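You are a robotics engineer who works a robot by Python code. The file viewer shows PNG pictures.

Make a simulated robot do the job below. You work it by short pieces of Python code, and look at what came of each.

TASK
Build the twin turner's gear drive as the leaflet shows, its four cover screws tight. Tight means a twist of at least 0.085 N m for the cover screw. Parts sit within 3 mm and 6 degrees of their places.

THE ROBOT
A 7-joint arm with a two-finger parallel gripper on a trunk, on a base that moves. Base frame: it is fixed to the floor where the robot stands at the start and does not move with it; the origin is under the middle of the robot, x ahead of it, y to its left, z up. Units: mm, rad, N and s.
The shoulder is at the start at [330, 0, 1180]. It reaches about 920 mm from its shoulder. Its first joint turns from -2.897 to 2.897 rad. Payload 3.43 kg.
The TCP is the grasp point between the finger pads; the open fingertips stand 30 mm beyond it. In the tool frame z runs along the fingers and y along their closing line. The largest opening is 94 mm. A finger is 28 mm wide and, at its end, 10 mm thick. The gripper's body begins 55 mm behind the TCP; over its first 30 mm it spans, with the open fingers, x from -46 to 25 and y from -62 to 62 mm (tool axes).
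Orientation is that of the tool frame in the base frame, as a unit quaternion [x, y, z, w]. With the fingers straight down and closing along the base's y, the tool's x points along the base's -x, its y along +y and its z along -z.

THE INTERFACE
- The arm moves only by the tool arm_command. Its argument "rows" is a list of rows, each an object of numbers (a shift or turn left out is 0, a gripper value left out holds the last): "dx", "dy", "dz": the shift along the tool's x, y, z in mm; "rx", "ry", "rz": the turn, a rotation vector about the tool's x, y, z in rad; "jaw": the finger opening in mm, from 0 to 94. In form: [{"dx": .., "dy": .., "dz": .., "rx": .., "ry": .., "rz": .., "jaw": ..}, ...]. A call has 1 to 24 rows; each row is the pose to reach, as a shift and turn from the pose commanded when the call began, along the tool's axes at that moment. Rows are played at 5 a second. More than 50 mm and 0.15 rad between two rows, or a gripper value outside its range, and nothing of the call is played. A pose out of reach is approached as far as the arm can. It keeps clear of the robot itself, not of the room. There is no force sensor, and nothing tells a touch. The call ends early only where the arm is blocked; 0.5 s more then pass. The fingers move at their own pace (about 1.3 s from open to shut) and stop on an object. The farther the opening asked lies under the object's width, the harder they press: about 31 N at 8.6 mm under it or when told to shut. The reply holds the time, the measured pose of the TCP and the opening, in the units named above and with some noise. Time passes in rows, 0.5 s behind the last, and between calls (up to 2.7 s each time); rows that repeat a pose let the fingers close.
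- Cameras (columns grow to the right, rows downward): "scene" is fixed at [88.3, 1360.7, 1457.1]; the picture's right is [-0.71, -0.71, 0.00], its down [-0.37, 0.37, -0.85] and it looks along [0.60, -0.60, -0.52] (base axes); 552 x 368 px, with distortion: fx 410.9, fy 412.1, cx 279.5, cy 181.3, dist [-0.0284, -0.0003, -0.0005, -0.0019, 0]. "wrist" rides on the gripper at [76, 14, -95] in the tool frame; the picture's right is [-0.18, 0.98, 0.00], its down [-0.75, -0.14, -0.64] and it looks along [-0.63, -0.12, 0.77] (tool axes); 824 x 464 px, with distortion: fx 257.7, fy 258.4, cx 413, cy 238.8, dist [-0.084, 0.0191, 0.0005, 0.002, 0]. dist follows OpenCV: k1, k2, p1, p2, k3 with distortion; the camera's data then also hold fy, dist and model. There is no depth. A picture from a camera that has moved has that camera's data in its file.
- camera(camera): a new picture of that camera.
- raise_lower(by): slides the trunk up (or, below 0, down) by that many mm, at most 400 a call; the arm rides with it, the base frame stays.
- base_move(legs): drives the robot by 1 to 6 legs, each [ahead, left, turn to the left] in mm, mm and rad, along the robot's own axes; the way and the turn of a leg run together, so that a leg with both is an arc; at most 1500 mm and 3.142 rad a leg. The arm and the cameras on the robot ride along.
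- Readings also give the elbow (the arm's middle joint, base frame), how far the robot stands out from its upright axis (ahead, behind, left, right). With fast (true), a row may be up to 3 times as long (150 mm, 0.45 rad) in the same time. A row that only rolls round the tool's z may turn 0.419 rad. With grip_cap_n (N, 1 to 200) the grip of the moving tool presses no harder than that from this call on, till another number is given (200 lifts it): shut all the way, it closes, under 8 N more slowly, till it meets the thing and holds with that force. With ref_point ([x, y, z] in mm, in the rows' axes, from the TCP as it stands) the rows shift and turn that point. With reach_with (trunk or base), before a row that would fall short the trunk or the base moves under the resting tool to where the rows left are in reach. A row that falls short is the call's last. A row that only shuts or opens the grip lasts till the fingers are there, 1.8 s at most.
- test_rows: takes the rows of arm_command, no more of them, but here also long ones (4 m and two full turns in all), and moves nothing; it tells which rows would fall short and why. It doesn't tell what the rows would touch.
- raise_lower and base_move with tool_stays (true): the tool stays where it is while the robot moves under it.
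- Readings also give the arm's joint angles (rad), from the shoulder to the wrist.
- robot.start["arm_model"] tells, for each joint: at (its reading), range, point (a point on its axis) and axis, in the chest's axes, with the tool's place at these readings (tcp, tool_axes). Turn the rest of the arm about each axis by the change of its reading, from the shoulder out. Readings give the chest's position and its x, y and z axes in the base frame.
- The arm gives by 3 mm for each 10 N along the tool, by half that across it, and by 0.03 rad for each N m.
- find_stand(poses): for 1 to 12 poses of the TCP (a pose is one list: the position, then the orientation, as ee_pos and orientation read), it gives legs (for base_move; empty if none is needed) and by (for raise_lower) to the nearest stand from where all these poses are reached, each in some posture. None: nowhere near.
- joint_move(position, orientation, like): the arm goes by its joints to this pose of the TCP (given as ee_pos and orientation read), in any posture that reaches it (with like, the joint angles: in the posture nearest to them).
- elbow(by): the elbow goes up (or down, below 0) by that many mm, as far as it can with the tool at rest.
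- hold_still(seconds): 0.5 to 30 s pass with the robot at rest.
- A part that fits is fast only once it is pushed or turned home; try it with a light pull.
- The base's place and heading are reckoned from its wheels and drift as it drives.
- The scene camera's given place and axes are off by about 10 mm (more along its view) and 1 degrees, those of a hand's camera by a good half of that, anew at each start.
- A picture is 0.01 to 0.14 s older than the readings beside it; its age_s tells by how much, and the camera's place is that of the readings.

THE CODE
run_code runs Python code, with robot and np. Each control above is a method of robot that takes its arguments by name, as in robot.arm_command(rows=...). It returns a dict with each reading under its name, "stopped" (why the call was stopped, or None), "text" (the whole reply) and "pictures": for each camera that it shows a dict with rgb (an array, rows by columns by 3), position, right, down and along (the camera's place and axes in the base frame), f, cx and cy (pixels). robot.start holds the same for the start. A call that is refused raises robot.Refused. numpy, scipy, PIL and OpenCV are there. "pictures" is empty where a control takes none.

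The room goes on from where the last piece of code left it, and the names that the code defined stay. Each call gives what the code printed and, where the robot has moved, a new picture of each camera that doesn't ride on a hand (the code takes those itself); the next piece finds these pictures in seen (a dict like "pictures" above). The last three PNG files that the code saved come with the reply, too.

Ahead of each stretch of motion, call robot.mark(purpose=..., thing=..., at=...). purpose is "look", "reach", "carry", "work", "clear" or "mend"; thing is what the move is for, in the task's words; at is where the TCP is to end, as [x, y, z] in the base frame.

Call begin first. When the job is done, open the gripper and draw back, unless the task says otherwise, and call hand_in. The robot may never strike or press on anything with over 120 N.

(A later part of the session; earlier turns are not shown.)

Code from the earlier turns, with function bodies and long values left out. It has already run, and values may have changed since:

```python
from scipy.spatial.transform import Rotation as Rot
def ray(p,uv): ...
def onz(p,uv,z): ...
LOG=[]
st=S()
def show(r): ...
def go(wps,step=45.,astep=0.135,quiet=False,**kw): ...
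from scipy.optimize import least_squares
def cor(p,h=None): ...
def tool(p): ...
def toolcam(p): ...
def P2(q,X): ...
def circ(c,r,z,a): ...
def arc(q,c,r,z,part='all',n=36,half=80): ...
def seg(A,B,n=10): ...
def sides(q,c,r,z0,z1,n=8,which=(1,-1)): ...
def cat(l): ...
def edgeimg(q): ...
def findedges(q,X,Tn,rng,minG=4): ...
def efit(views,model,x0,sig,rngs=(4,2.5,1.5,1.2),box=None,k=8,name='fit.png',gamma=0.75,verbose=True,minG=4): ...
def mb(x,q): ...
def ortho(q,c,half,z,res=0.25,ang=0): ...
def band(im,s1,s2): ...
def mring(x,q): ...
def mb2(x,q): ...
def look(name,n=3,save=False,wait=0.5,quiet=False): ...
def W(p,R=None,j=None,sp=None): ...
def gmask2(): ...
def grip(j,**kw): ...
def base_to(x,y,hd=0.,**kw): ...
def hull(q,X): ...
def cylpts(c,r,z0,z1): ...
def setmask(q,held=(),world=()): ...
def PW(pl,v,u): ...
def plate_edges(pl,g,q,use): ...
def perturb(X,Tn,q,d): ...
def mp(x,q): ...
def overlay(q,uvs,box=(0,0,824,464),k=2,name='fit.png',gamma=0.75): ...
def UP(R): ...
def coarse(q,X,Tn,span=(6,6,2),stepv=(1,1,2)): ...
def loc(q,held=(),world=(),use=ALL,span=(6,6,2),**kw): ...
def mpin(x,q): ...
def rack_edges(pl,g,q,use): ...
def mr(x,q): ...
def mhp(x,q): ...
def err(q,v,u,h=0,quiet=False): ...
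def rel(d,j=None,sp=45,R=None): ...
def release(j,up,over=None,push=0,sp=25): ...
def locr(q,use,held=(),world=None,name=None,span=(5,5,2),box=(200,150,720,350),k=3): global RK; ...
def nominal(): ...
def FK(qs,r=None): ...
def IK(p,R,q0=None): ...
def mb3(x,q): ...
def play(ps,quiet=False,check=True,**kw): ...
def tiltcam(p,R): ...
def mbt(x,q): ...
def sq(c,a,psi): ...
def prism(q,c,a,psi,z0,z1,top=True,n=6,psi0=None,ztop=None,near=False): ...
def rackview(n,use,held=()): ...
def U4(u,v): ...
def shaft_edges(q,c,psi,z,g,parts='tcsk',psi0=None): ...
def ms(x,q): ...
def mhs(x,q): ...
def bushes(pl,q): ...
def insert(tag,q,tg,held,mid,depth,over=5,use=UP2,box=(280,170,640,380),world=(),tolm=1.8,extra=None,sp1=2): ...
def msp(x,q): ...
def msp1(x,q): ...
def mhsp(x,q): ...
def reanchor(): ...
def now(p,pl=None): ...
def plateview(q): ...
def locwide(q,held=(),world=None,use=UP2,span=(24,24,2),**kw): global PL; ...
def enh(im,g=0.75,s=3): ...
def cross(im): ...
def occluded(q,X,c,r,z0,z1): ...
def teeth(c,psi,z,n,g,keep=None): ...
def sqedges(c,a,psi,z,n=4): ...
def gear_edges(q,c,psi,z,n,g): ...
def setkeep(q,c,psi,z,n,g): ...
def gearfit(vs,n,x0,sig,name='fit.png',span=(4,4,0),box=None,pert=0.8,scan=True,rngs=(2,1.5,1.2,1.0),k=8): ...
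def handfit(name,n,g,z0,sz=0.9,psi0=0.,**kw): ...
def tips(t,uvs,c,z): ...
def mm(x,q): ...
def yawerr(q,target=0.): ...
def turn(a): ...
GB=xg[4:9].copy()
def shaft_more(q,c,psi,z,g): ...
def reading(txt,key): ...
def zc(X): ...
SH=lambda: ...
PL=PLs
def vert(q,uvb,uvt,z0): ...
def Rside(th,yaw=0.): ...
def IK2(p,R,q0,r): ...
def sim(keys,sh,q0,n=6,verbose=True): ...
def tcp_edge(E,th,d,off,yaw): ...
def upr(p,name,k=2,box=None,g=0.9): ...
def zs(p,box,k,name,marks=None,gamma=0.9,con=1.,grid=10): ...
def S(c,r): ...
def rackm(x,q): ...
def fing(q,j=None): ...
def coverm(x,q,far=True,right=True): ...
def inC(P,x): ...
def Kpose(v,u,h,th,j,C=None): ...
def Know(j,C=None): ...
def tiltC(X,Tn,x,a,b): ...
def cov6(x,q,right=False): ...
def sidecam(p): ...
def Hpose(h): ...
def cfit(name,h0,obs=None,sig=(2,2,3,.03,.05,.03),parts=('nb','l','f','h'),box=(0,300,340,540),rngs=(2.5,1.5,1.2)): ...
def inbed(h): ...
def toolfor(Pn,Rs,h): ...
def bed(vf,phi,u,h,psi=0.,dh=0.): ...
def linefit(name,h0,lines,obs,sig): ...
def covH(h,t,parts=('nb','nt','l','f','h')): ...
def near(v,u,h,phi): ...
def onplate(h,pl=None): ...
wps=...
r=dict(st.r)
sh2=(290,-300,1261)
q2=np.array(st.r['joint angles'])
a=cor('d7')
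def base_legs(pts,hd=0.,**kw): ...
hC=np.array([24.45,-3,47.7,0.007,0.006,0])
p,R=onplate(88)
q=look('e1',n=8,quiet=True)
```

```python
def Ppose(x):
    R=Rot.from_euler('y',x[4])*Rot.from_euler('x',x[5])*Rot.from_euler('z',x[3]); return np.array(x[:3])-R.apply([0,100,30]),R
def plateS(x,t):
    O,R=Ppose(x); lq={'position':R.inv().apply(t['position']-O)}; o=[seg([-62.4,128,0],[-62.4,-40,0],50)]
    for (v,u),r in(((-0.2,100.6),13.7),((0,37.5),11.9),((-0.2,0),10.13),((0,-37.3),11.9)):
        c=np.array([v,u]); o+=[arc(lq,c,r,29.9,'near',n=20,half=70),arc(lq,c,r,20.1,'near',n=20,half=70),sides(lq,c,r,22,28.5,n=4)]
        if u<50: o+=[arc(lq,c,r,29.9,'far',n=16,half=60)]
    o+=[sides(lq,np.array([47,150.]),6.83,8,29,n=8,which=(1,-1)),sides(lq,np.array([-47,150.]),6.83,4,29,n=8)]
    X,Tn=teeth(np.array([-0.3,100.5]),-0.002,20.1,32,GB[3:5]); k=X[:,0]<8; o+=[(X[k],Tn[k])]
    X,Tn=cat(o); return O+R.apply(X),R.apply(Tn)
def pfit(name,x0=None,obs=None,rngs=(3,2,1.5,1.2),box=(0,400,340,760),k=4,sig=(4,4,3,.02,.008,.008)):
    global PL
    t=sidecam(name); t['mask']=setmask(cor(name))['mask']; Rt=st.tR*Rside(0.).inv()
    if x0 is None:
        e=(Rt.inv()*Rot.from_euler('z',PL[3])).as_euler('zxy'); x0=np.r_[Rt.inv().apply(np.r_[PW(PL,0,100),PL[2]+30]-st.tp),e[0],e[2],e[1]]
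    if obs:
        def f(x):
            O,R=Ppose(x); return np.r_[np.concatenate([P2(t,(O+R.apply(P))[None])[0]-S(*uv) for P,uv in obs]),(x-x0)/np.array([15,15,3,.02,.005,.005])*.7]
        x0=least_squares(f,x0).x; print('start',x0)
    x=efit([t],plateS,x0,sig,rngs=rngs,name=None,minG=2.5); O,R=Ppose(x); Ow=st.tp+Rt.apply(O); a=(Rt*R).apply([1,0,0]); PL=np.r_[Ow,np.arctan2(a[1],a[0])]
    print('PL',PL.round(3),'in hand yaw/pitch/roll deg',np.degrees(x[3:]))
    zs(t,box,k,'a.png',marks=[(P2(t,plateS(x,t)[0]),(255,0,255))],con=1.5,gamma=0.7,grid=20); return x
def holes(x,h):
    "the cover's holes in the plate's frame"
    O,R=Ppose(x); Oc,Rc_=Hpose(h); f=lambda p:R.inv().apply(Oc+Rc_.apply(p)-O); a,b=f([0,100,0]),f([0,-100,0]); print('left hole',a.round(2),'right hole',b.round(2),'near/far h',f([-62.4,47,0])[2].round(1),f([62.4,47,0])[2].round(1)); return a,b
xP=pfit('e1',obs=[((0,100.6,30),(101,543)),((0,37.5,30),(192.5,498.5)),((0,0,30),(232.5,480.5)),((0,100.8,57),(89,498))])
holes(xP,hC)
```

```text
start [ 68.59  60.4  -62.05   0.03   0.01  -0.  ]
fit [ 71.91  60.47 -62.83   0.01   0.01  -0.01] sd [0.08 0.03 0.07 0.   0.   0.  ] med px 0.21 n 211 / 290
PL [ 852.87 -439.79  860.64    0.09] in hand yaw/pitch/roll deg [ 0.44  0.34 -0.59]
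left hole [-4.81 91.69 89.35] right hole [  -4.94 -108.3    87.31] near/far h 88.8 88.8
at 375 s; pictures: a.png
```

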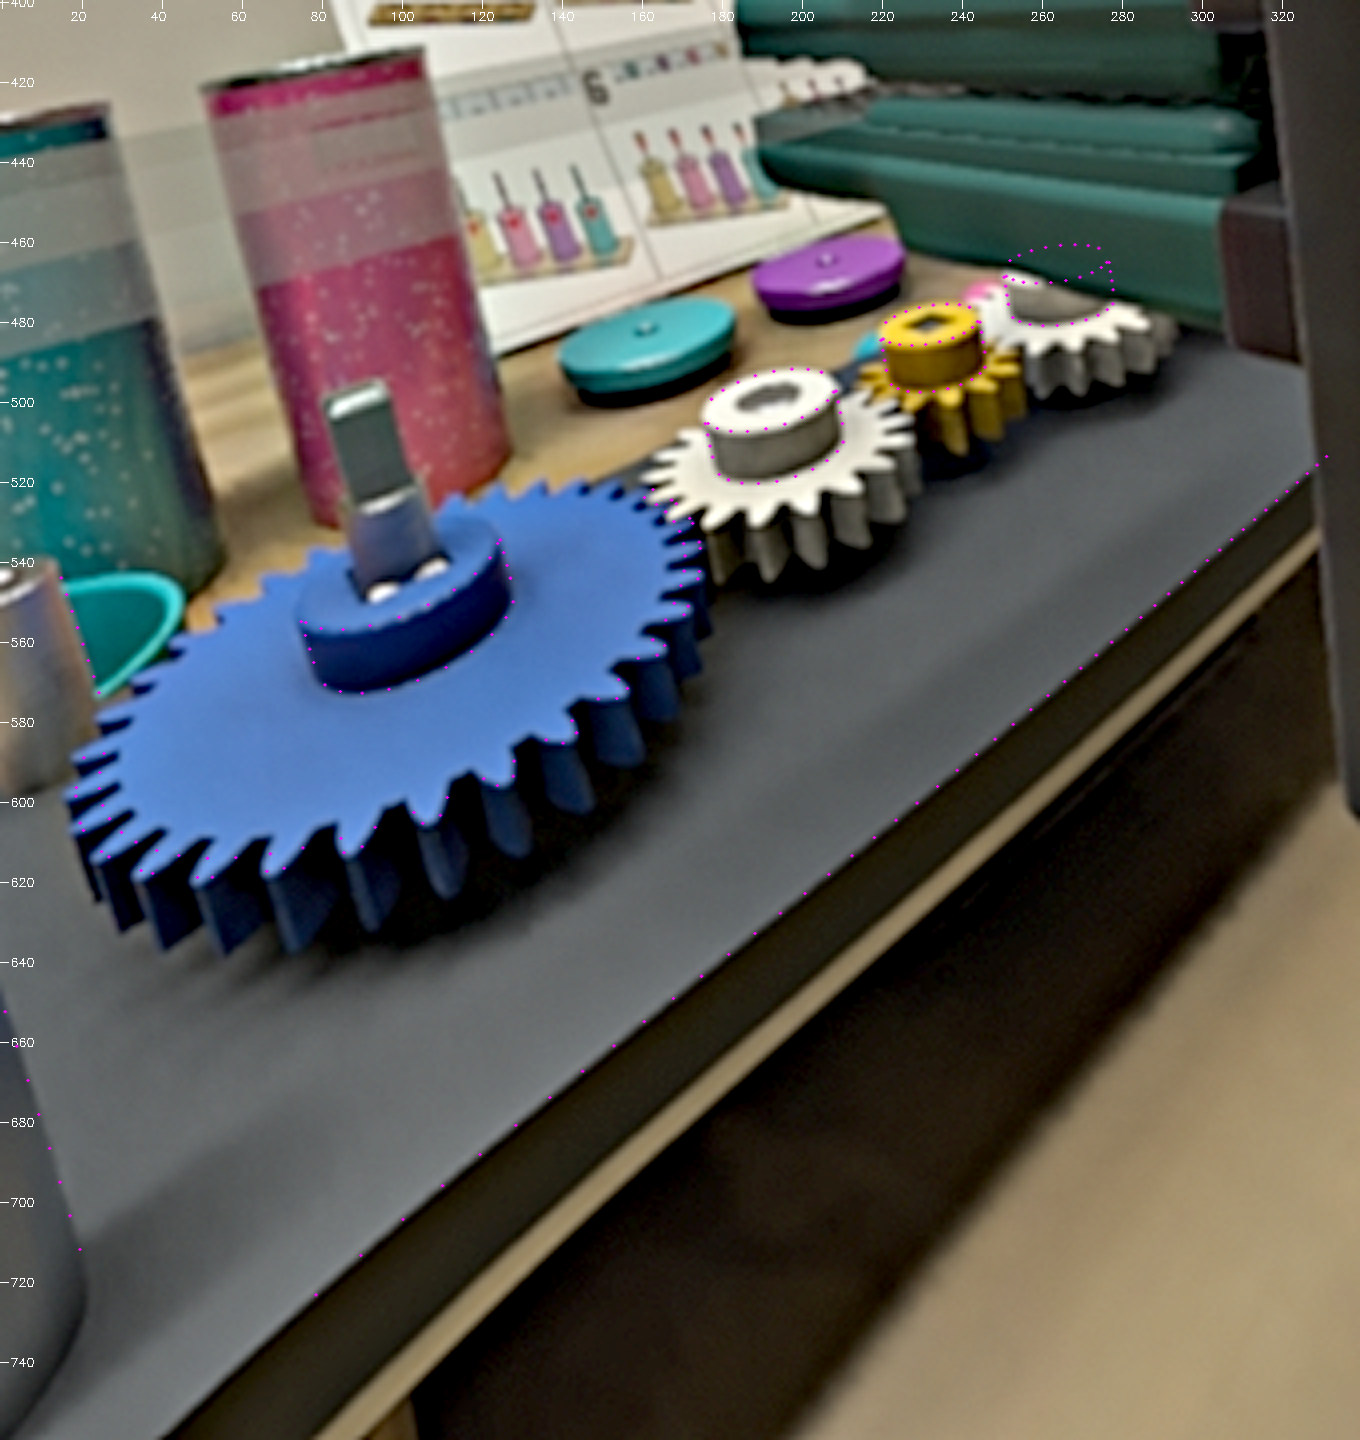

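```python
hC=np.array([24.45,-3,47.7,0.007,0.006,0]); hC[2]+=(0.007-0.0045)*62.4; hC[3]=0.0045
def cmove(x,h,v,u,hh,yaw=0.,roll=0.,sp=8,j=0):
    "waypoint that brings the cover's left hole to (v,u,hh) of the plate, level"
    O,R=Ppose(x); Oc,Rc_=Hpose(h); Rt=st.tR*Rside(0.).inv()
    Rw=Rt*R*Rot.from_euler('z',yaw)*Rot.from_euler('x',roll); Pw=st.tp+Rt.apply(O+R.apply([v,u,hh]))
    Rn=Rw*Rc_.inv(); return W(Pw-Rn.apply(Oc+Rc_.apply([0,100,0])),Rn*Rside(0.),j,sp)
go([cmove(xP,hC,-0.3,100.3,61.5,sp=7)])
q=look('e2',n=8,quiet=True); xP=pfit('e2',box=(0,380,340,700),k=4); holes(xP,hC)
```

```text
t 377.4 tcp [ 783.  -395.   926.9] err [ 5.07  1.68 -1.04] rerr(mrad) [7.   4.25 1.57] jaw 5.5 stop None
  q [-1.785, 0.337, 2.276, 2.155, 0.918, -0.749, 0.508] elbow [303.8, -207.7, 903.0] base [-31.2, -316.3, 0.009] trunk [-455.0, 155.0]
fit [ 67.17  51.98 -35.69   0.01   0.01  -0.  ] sd [0.1  0.03 0.06 0.   0.   0.  ] med px 0.20 n 170 / 290
PL [ 853.63 -440.31  861.16    0.09] in hand yaw/pitch/roll deg [ 0.5   0.43 -0.03]
left hole [  0.25 100.43  62.32] right hole [ -0.6  -99.57  62.22] near/far h 62.2 62.4
at 378 s; pictures: scene, a.png
```

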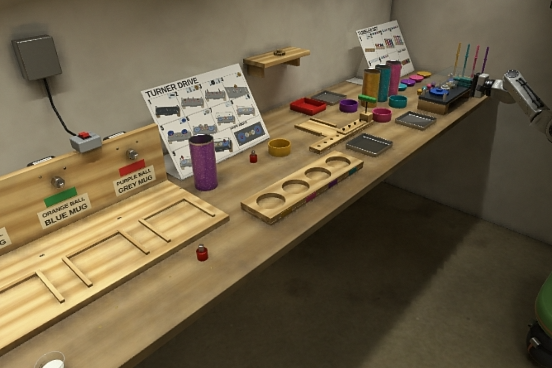

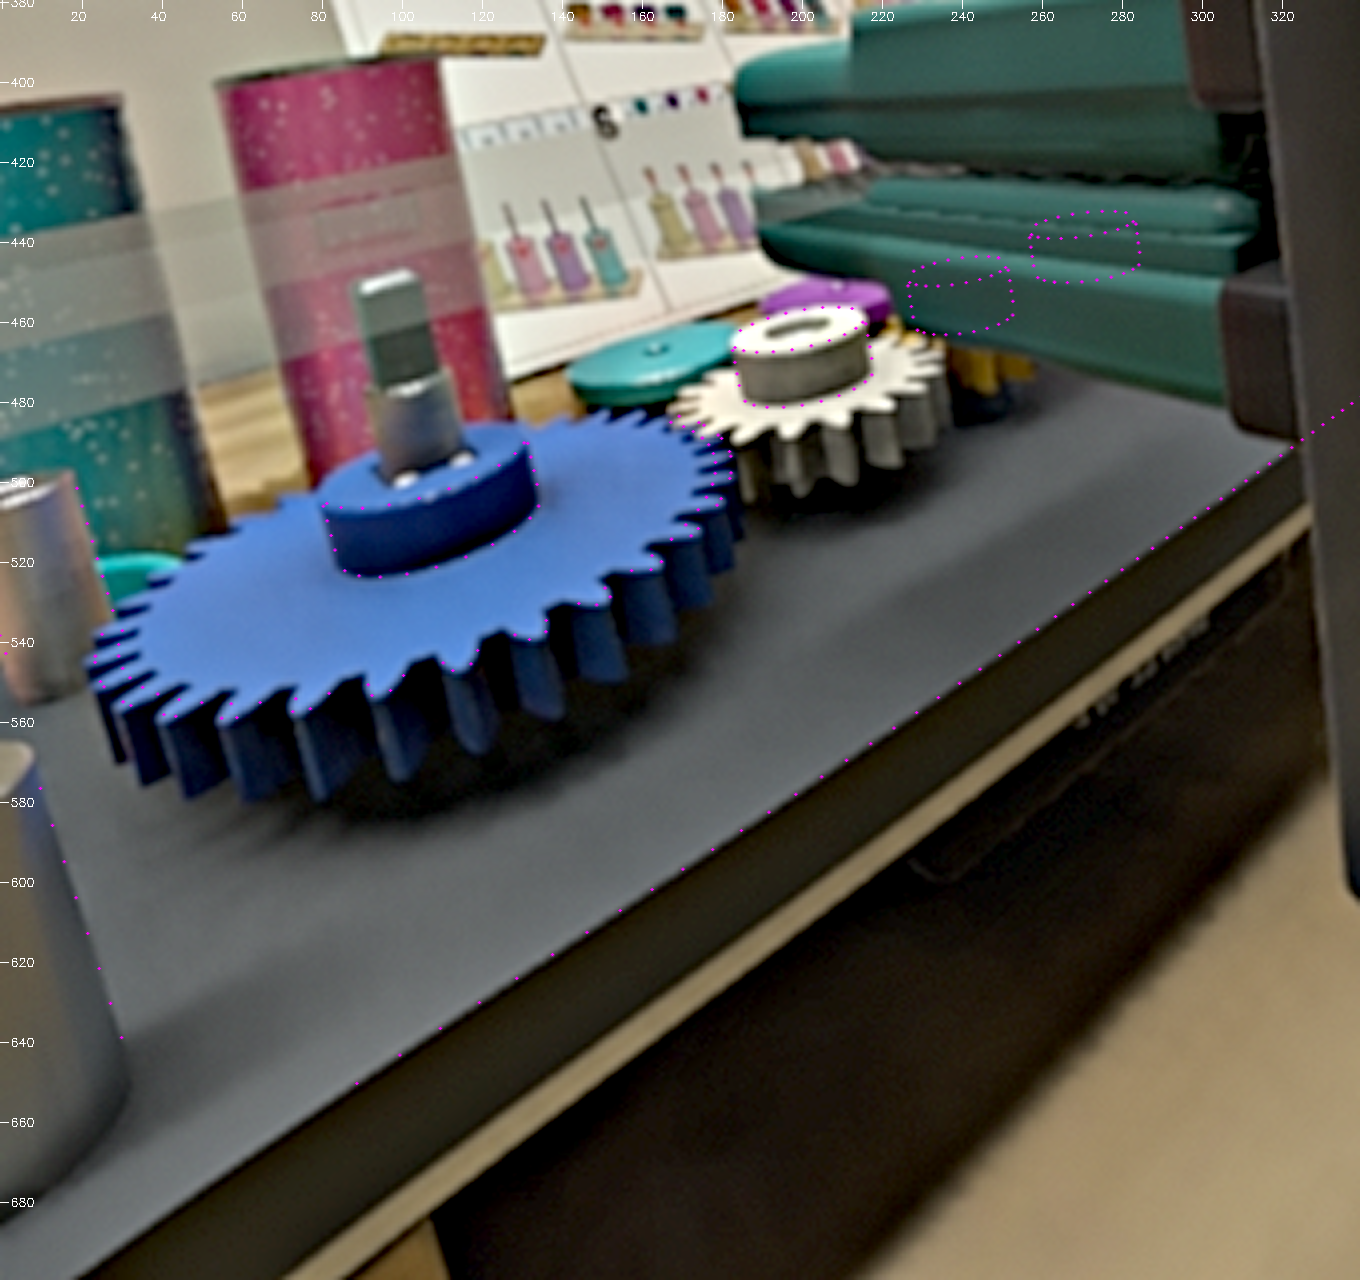

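```python
go([cmove(xP,hC,-0.2,100.1,59,sp=2),cmove(xP,hC,-0.2,100.1,49.5,sp=2.4)])
q=look('e3',n=8,quiet=True); xP=pfit('e3',box=(0,380,340,700),k=4); holes(xP,hC)
import shutil; shutil.copy('a.png','b.png')
h=cfit('e3',hC,sig=(.3,.2,.3,.003,.02,.02),parts=('nb','nt','f'),rngs=(4,2.5,1.5,1.2))
```

```text
t 379.4 tcp [ 782.1 -396.   912.5] err [ 4.27  1.37 -2.75] rerr(mrad) [1.62 2.62 3.25] jaw 5.5 stop None
  q [-1.756, 0.346, 2.281, 2.122, 0.977, -0.763, 0.433] elbow [307.6, -202.3, 902.2] base [-31.2, -316.3, 0.009] trunk [-455.0, 155.0]
fit [ 67.88  52.29 -22.21   0.     0.01   0.  ] sd [0.11 0.04 0.05 0.   0.   0.  ] med px 0.19 n 150 / 290
PL [ 853.88 -439.43  861.9     0.09] in hand yaw/pitch/roll deg [0.26 0.57 0.26]
left hole [ -0.41 100.22  48.83] right hole [ -0.43 -99.78  49.75] near/far h 48.8 49.3
fit [24.51 -3.   47.69  0.01  0.01  0.  ] sd [0.27 0.08 0.21 0.   0.   0.  ] med px 0.13 n 98 / 150
d 24.51 z -3.00 u 47.69 yaw/pitch/roll deg [0.38 0.35 0.07]
at 380 s; pictures: scene, b.png, a.png
```

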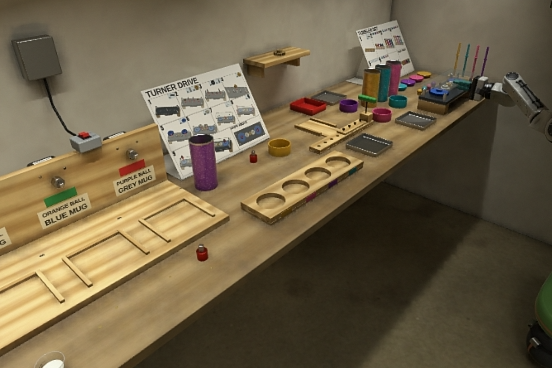

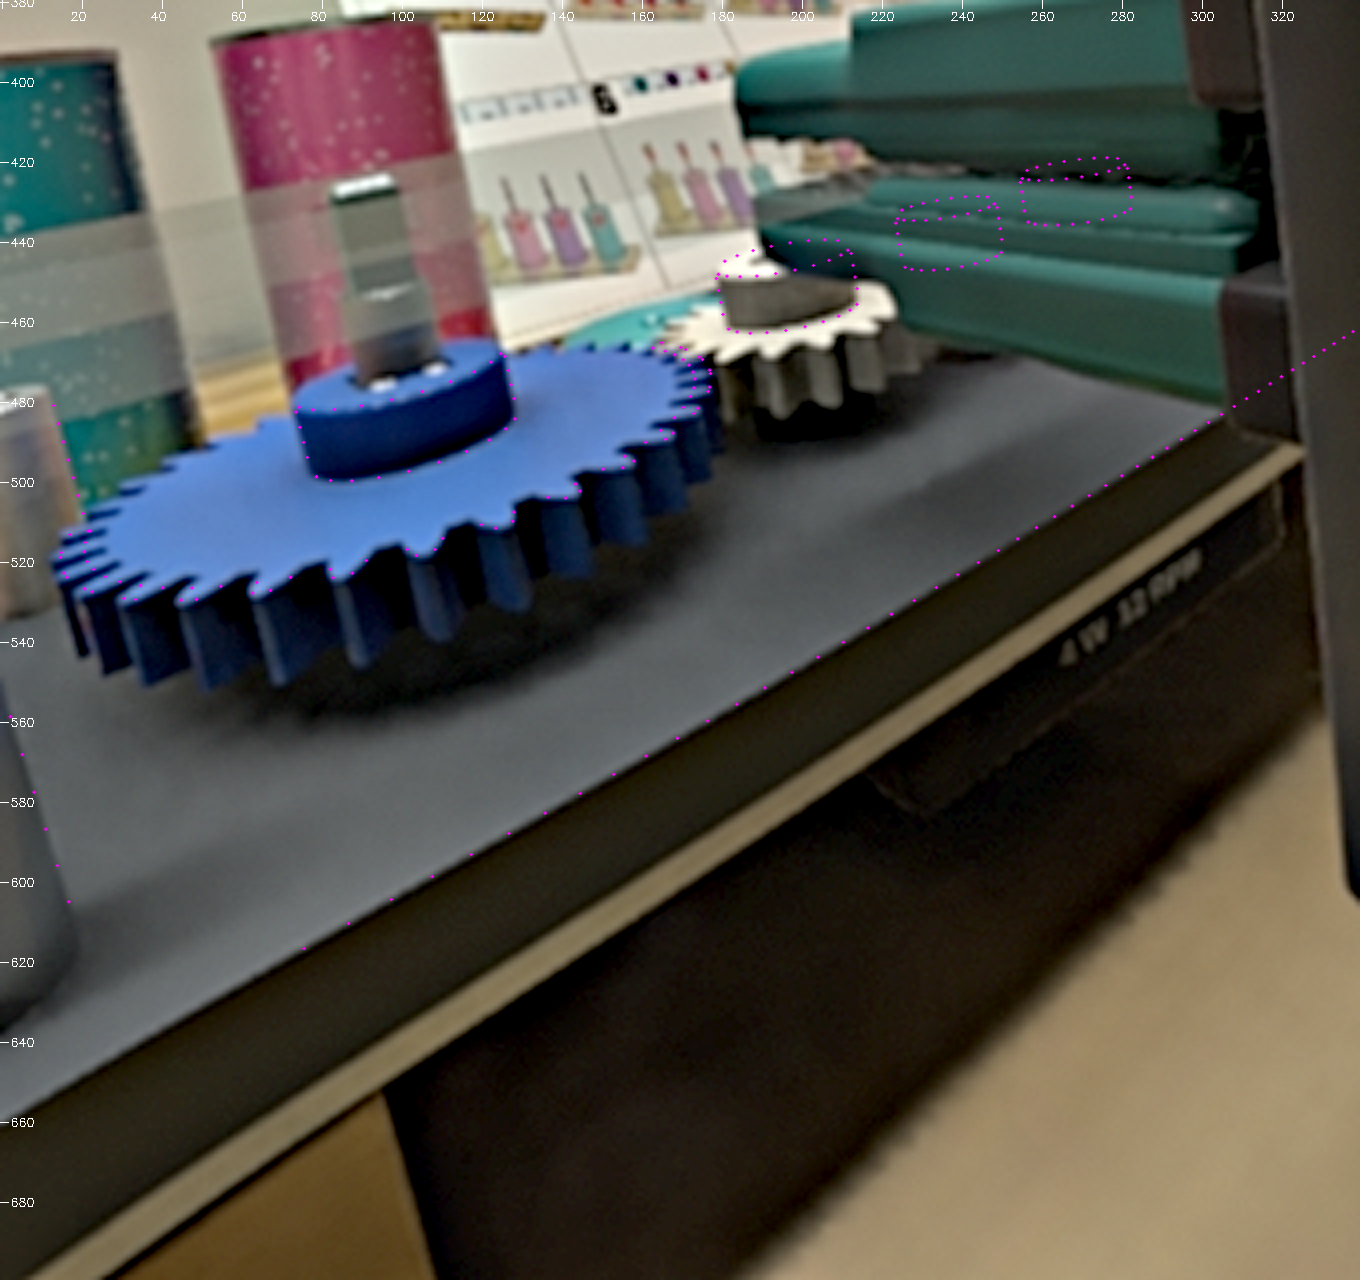

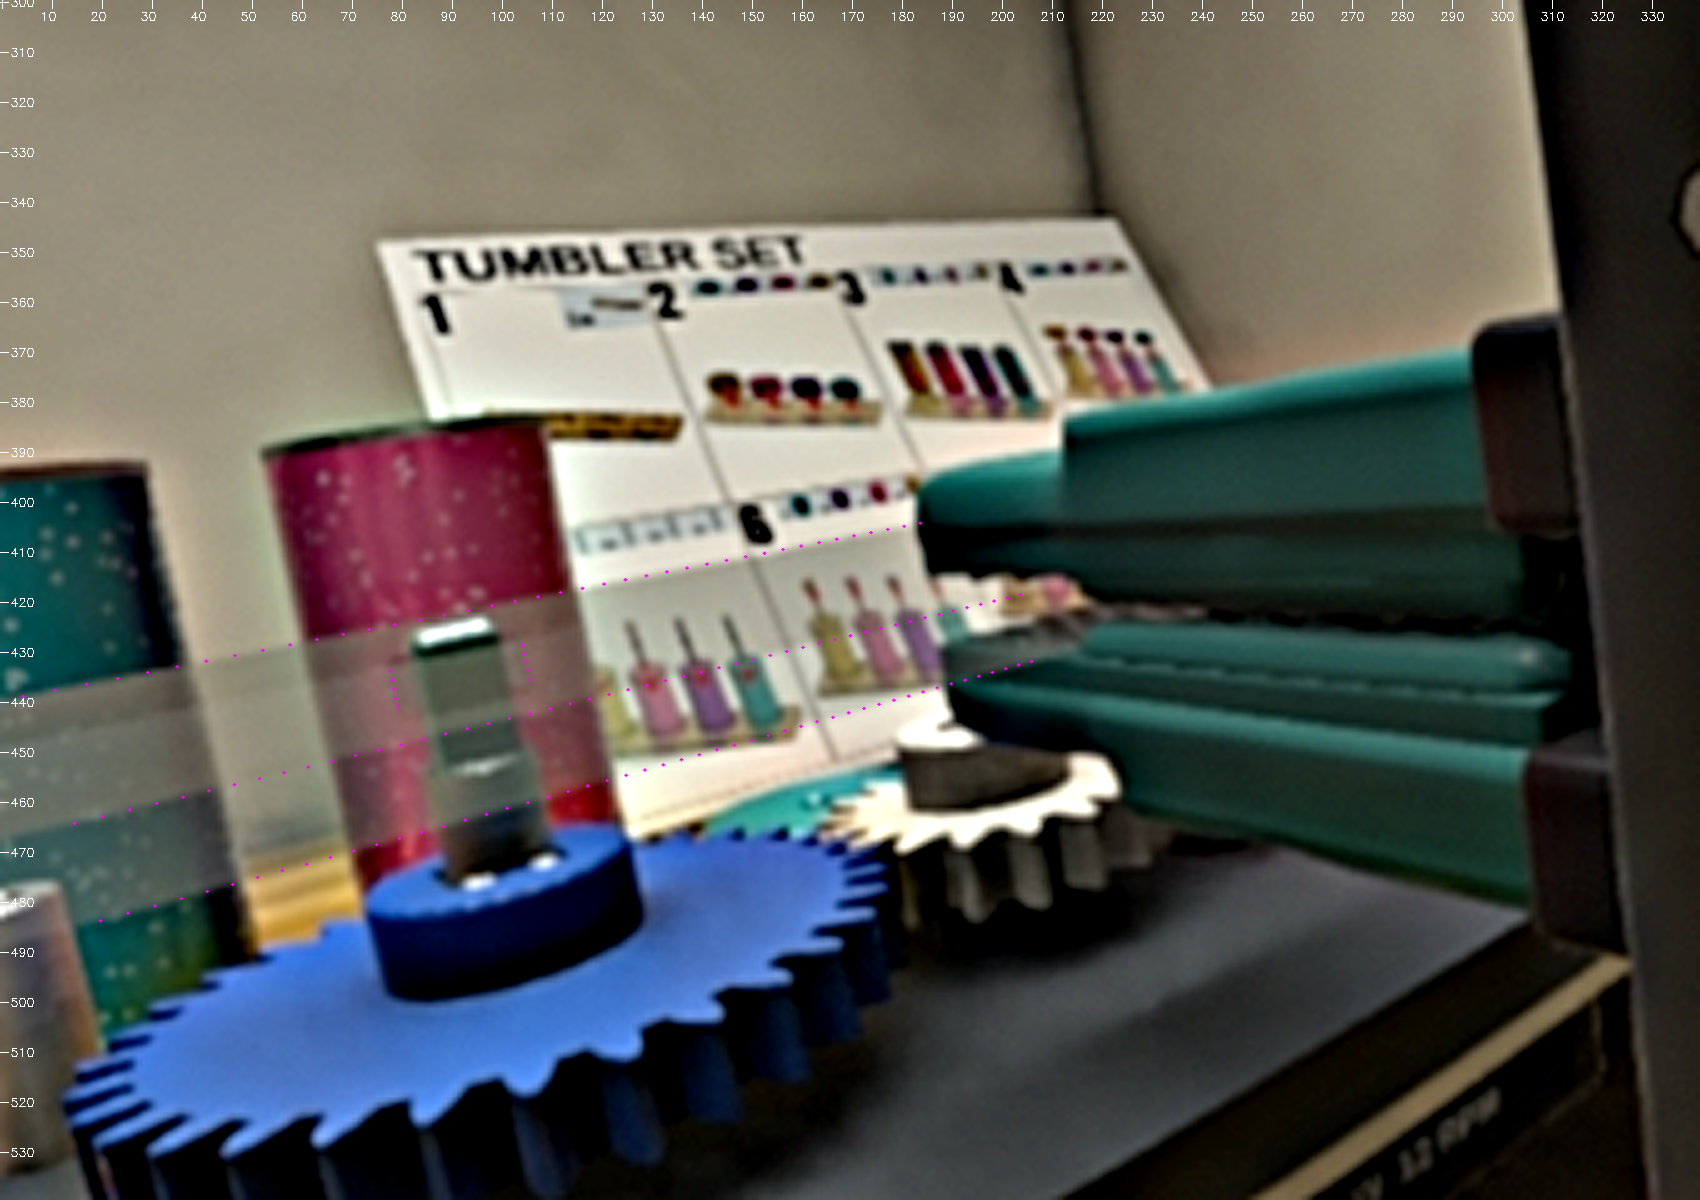

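```python
go([cmove(xP,hC,-0.2,100.05,40,sp=3),cmove(xP,hC,-0.2,100.05,31.0,sp=2.3)])
q=look('e4',n=8,quiet=True); xP=pfit('e4',box=(0,380,340,700),k=4); holes(xP,hC)
shutil.copy('a.png','b.png')
h=cfit('e4',hC,sig=(.3,.2,.3,.003,.02,.02),parts=('nb','nt','f'),rngs=(4,2.5,1.5,1.2)); holes(xP,h)
```

```text
t 381.7 tcp [ 782.3 -397.8  902.1] err [ 4.2  -0.19  4.66] rerr(mrad) [ 24.64 -30.5    3.37] jaw 6.0 stop None
  q [-1.751, 0.344, 2.304, 2.079, 1.08, -0.75, 0.361] elbow [305.6, -205.3, 902.4] base [-31.3, -316.3, 0.009] trunk [-455.0, 155.0]
fit [ 66.7   53.46 -13.94  -0.     0.05  -0.02] sd [0.16 0.05 0.05 0.   0.   0.  ] med px 0.27 n 137 / 290
PL [ 852.91 -438.87  862.9     0.09] in hand yaw/pitch/roll deg [-0.02  2.77 -1.24]
left hole [ 0.45 98.73 40.58] right hole [   1.43 -101.22   36.27] near/far h 36.8 42.1
fit [24.55 -3.14 47.82  0.01 -0.01  0.01] sd [0.28 0.08 0.2  0.   0.   0.  ] med px 0.18 n 93 / 150
d 24.55 z -3.14 u 47.82 yaw/pitch/roll deg [ 0.31 -0.6   0.72]
left hole [ 0.22 98.79 42.11] right hole [   1.54 -101.09   35.31] near/far h 36.6 44.0
at 382 s; pictures: scene, b.png, a.png
```

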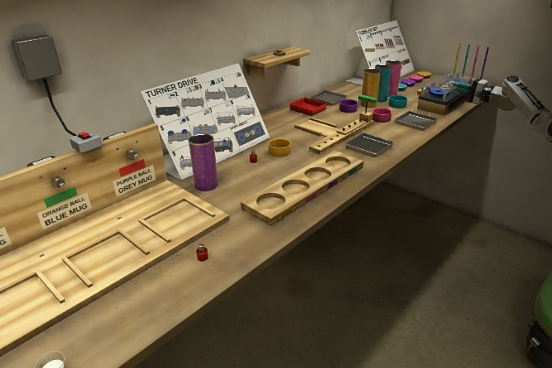

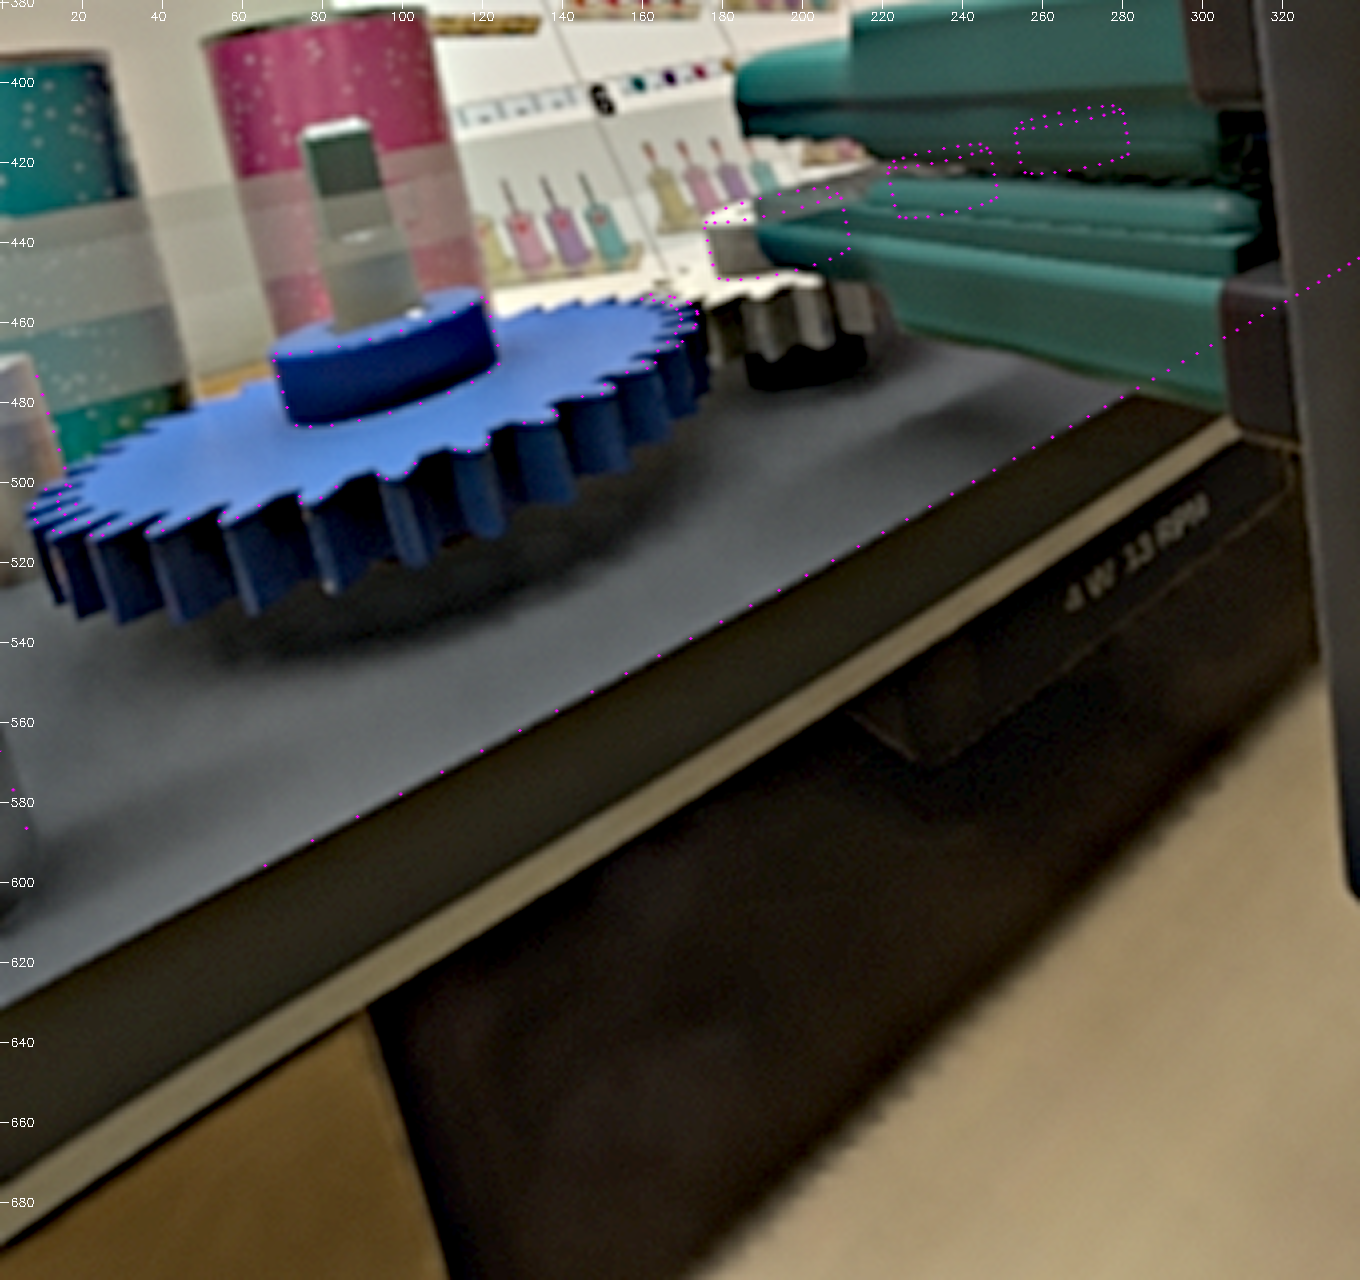

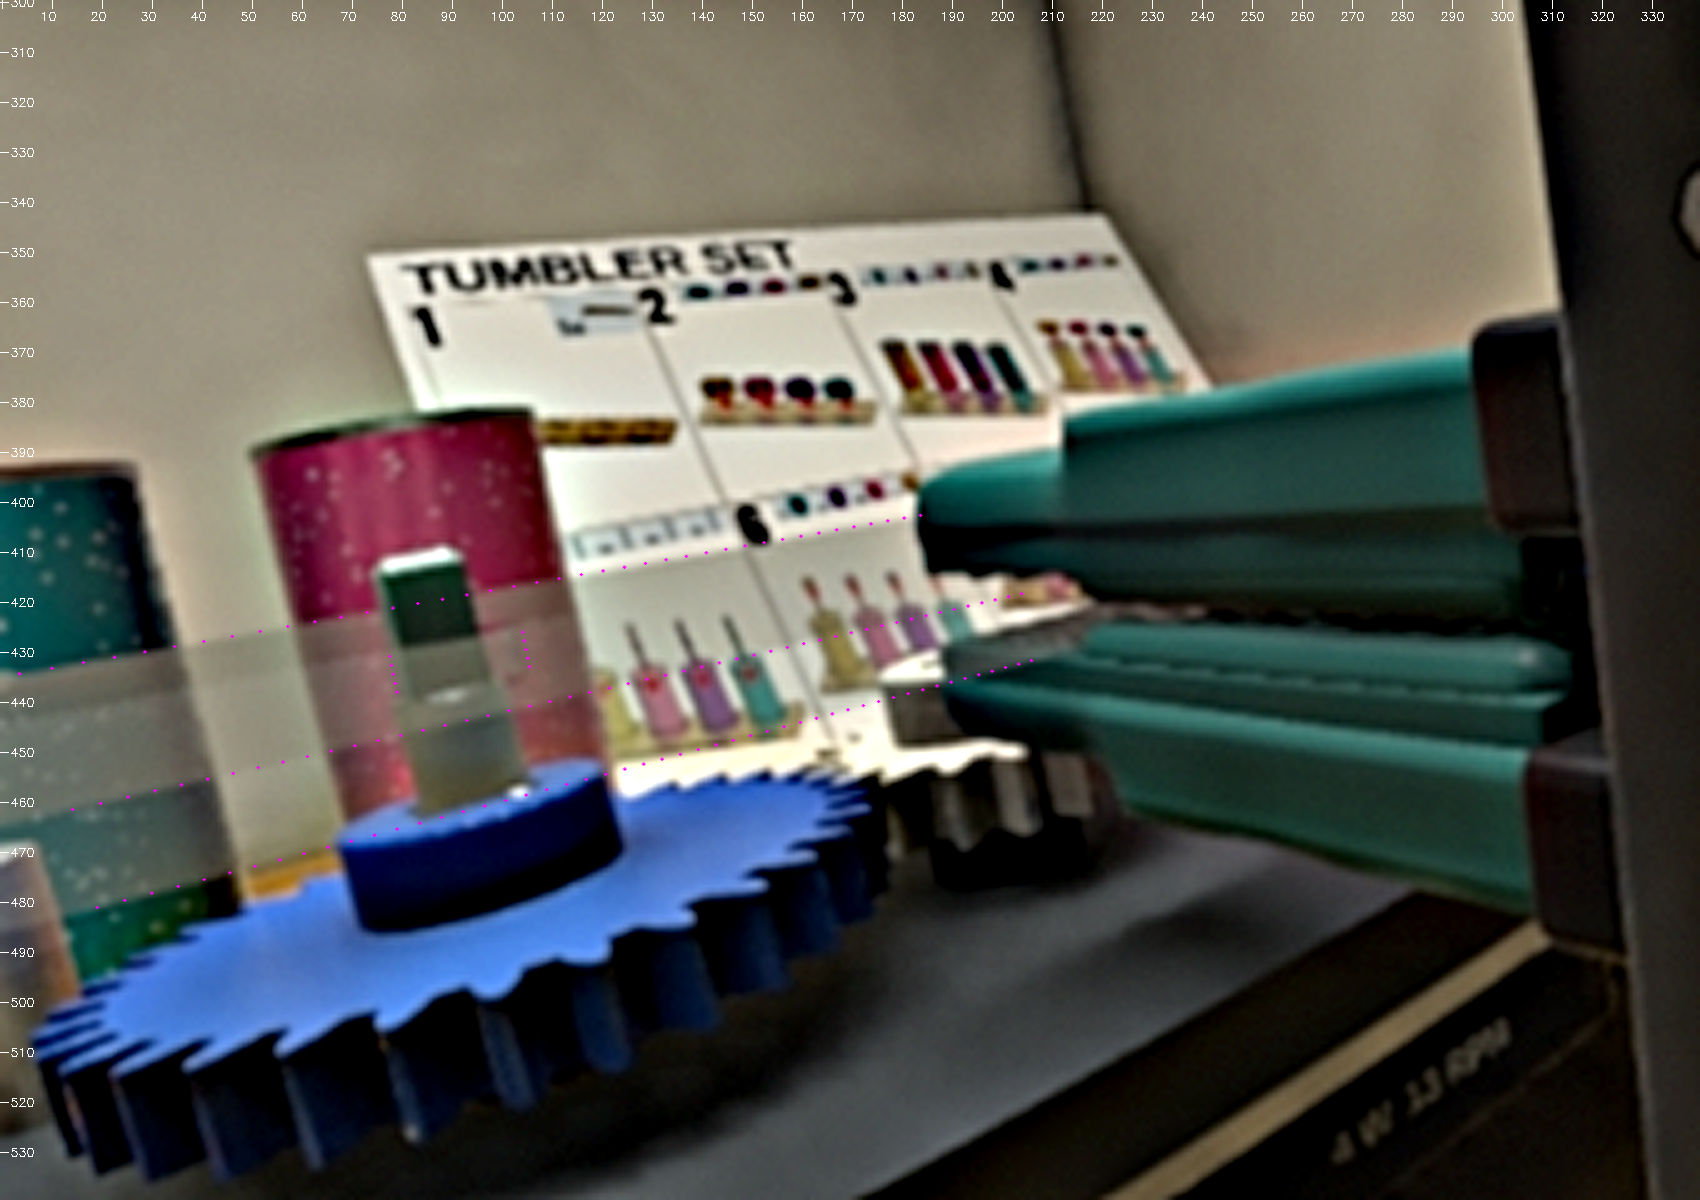

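```python
robot.mark(purpose='mend',thing='clear cover',at=[float(v) for v in st.p])
Rz=Rot.from_euler('z',PL[3])
go([rel(Rz.apply([0,0.3,9]),sp=4),rel(Rz.apply([0,0.9,13.5]),sp=3)])
q=look('e5',n=8,quiet=True); xP=pfit('e5',box=(0,380,340,700),k=4); holes(xP,hC)
h=cfit('e5',hC,sig=(.3,.2,.3,.003,.02,.02),parts=('nb','nt','f'),rngs=(4,2.5,1.5,1.2)); holes(xP,h)
zs('e5',(50,395,140,485),14,'b.png',con=2.5)
```

```text
t 383.5 tcp [ 781.9 -395.8  910.1] err [ 3.88  0.91 -0.84] rerr(mrad) [3.17 4.63 3.17] jaw 5.6 stop None
  q [-1.74, 0.353, 2.274, 2.115, 0.977, -0.771, 0.426] elbow [309.5, -202.9, 901.5] base [-31.2, -316.3, 0.009] trunk [-455.0, 155.0]
fit [ 64.96  53.08 -15.61  -0.01   0.01  -0.01] sd [0.23 0.06 0.08 0.   0.   0.  ] med px 0.21 n 95 / 290
PL [ 848.72 -439.19  864.63    0.07] in hand yaw/pitch/roll deg [-0.82  0.35 -0.58]
left hole [ 2.64 99.26 42.25] right hole [   6.38 -100.69   40.24] near/far h 41.7 41.7
fit [24.55 -2.94 47.74  0.01  0.01  0.  ] sd [0.27 0.08 0.21 0.   0.   0.  ] med px 0.18 n 96 / 150
d 24.55 z -2.94 u 47.74 yaw/pitch/roll deg [0.41 0.29 0.23]
left hole [ 2.4  99.53 42.57] right hole [   6.67 -100.4    39.78] near/far h 41.8 41.9
at 384 s; pictures: scene, a.png, b.png
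```

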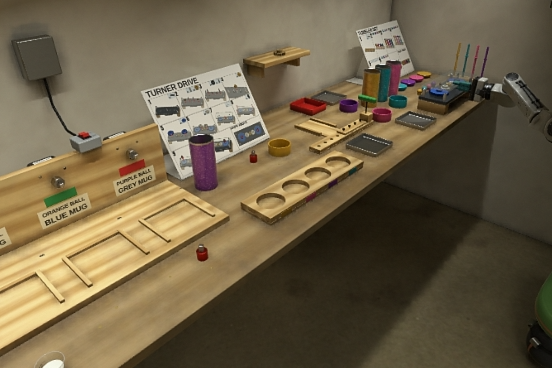

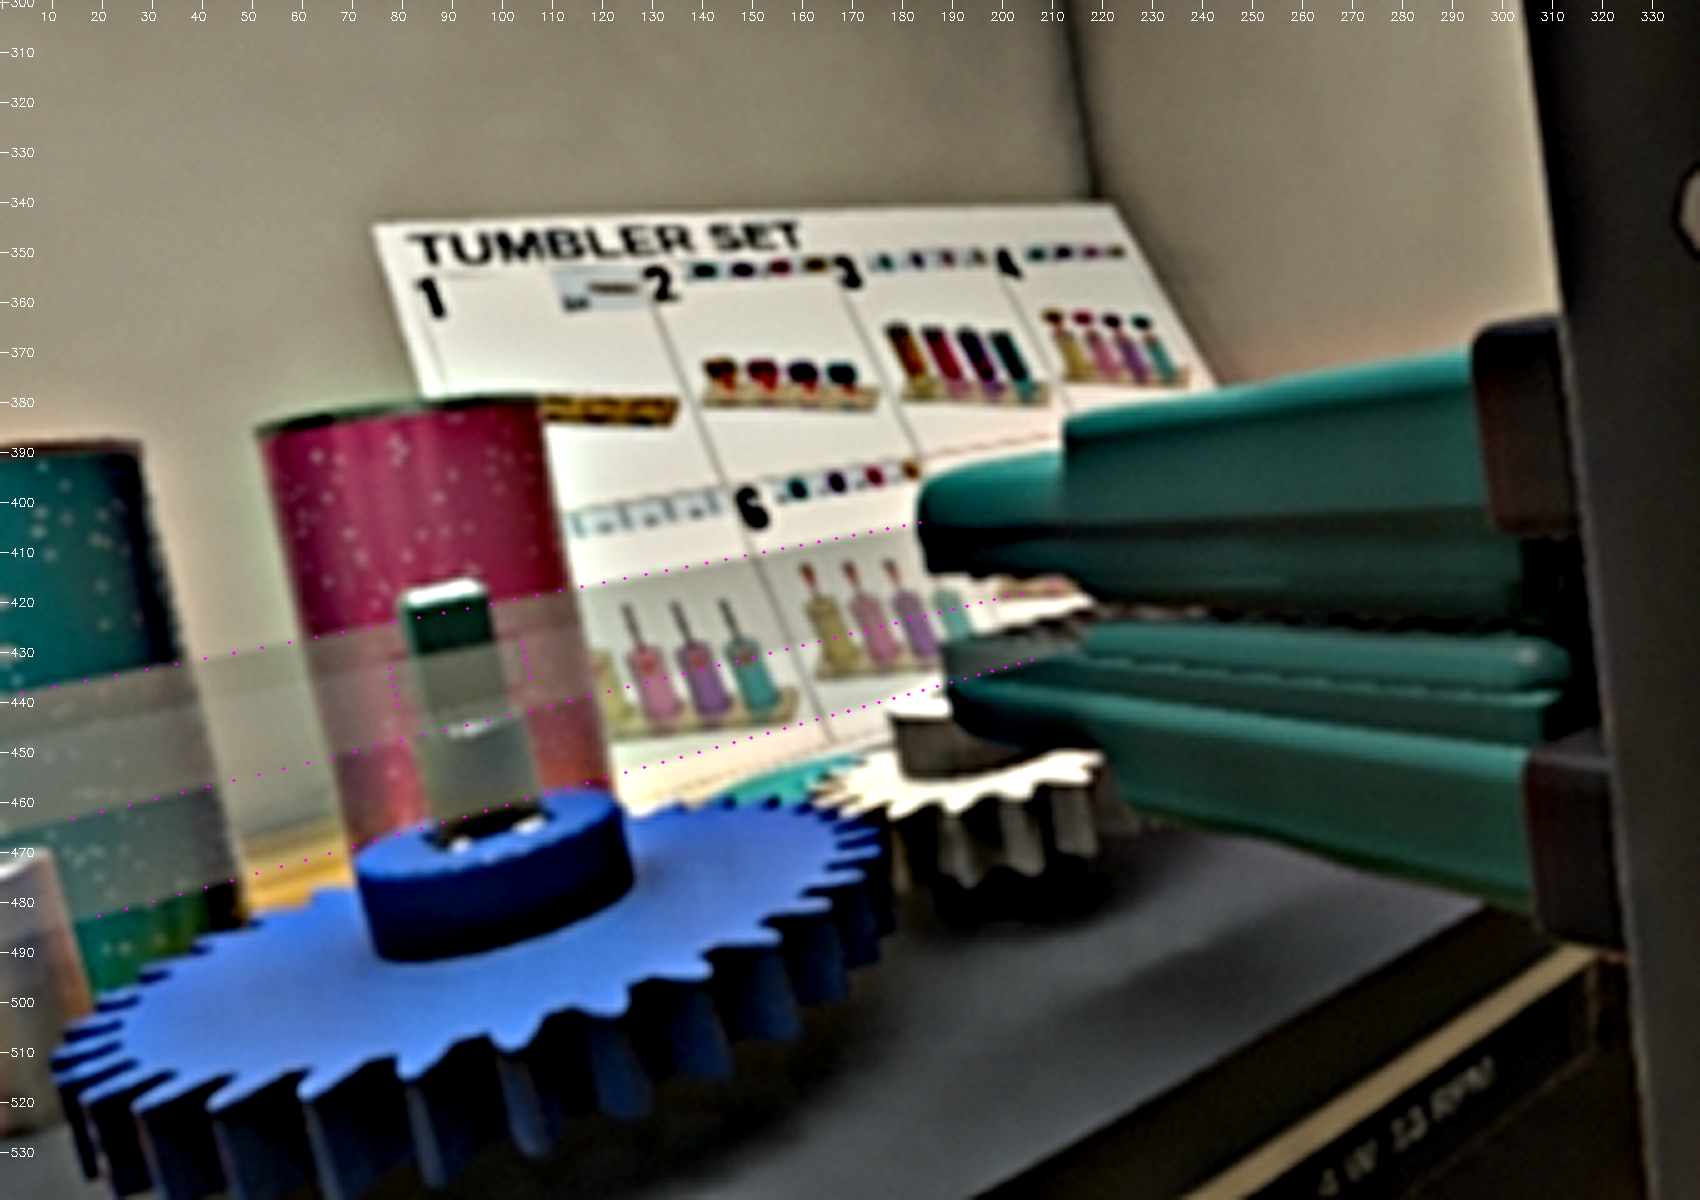

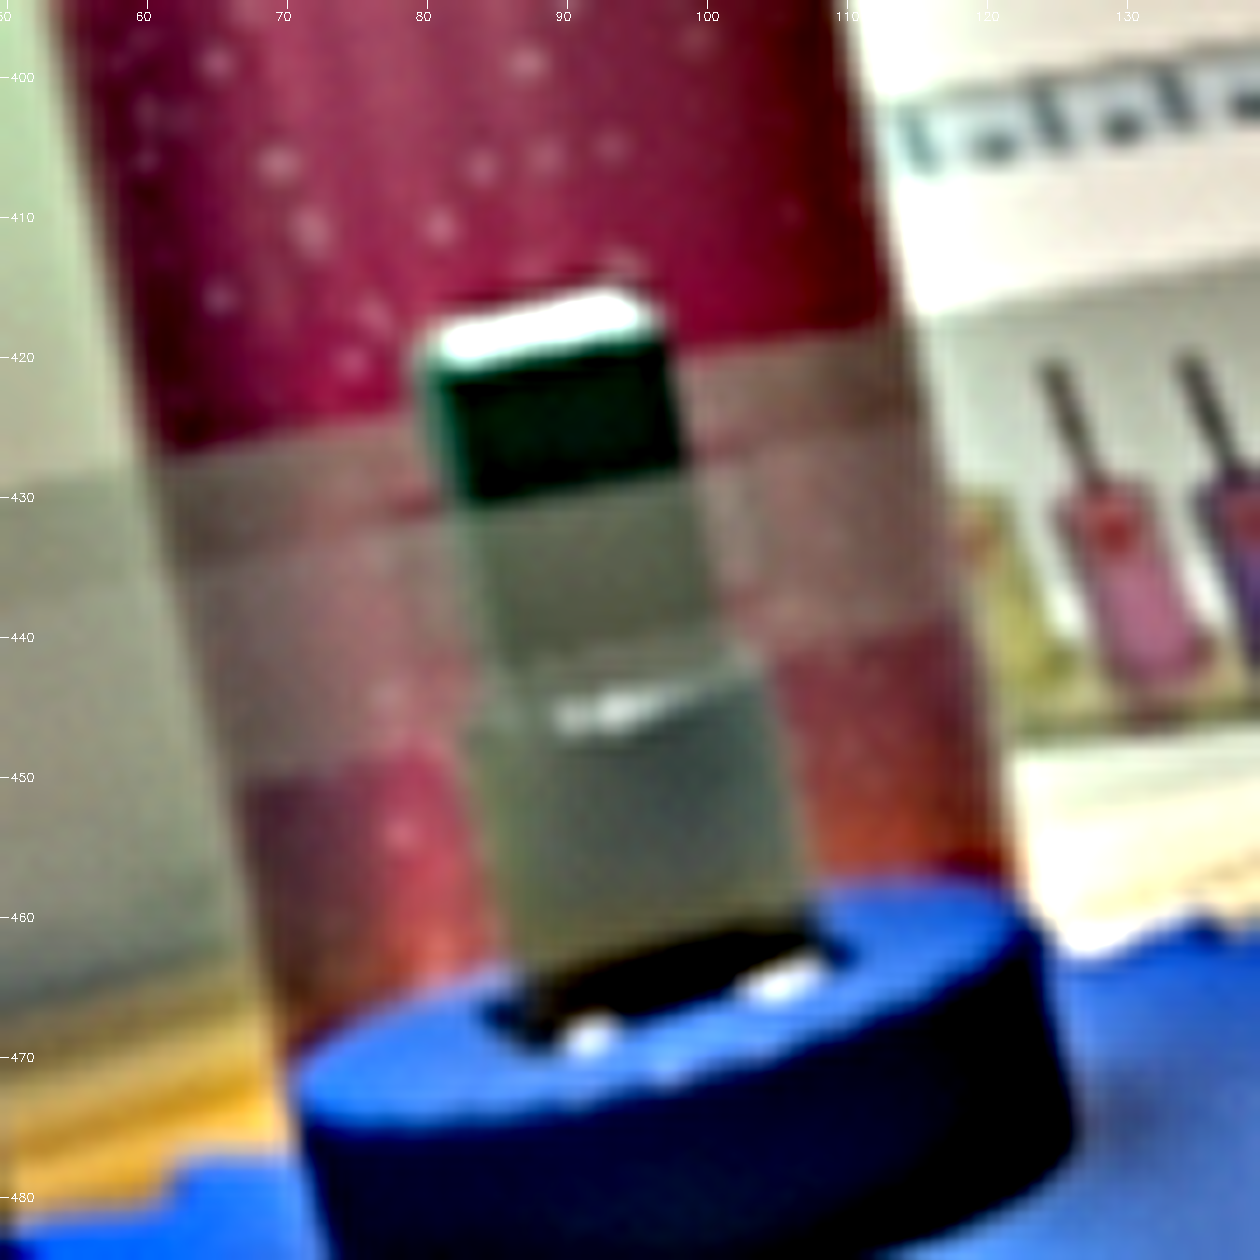

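```python
xP=pfit('e5',x0=np.array([67.9,52.3,-18,0.004,0.007,0.0]),rngs=(4,3,2,1.5,1.2),box=(0,380,340,700),k=4); holes(xP,hC)
t=sidecam('e5')
for nm,xx in (('e2',None),('e3',None),('e5',None)):
    t=sidecam(nm); t['mask']=setmask(cor(nm))['mask']
    x0={'e2':[67.17,51.98,-35.69,.009,.0075,0],'e3':[67.88,52.29,-22.21,.0045,.01,.0045],'e5':xP}[nm]
    x=efit([t],plateS,x0,(4,4,3,.02,.008,.008),rngs=(1.5,1.2),name=None,minG=2.5,verbose=False); O,R=Ppose(x)
    def sm(y,t):
        lq={'position':R.inv().apply(t['position']-O)}; X,Tn=cat([sides(lq,np.array([0,y[0]]),y[1],33,41,n=6),prism(lq,np.array([0,y[2]]),y[3],0,46,55,top=False)]); return O+R.apply(X),R.apply(Tn)
    print(nm,x.round(3)); efit([t],sm,[100.3,5.6,100.3,4],[1,.5,1,.5],rngs=(2,1.5,1.2),name=None,minG=2)
```

```text
fit [ 68.06  52.52 -17.85   0.     0.01  -0.  ] sd [0.14 0.04 0.05 0.   0.   0.  ] med px 0.22 n 152 / 290
PL [ 853.31 -439.14  861.61    0.09] in hand yaw/pitch/roll deg [ 0.06  0.46 -0.12]
left hole [-0.52 99.87 44.47] right hole [   0.18 -100.13   44.06] near/far h 44.2 44.5
e2 [ 67.18  51.98 -35.68   0.01   0.01  -0.  ]
fit [100.32   5.78 100.33   3.76] sd [0.07 0.07 0.07 0.06] med px 0.10 n 24 / 24
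e3 [ 67.89  52.29 -22.21   0.     0.01   0.  ]
fit [100.59   5.41 100.09   3.64] sd [0.08 0.08 0.09 0.07] med px 0.09 n 23 / 24
e5 [ 67.99  52.53 -17.82   0.     0.01  -0.  ]
fit [100.61   5.51 100.01   3.63] sd [0.1  0.09 0.06 0.06] med px 0.11 n 24 / 24
at 384 s; pictures: a.png
```

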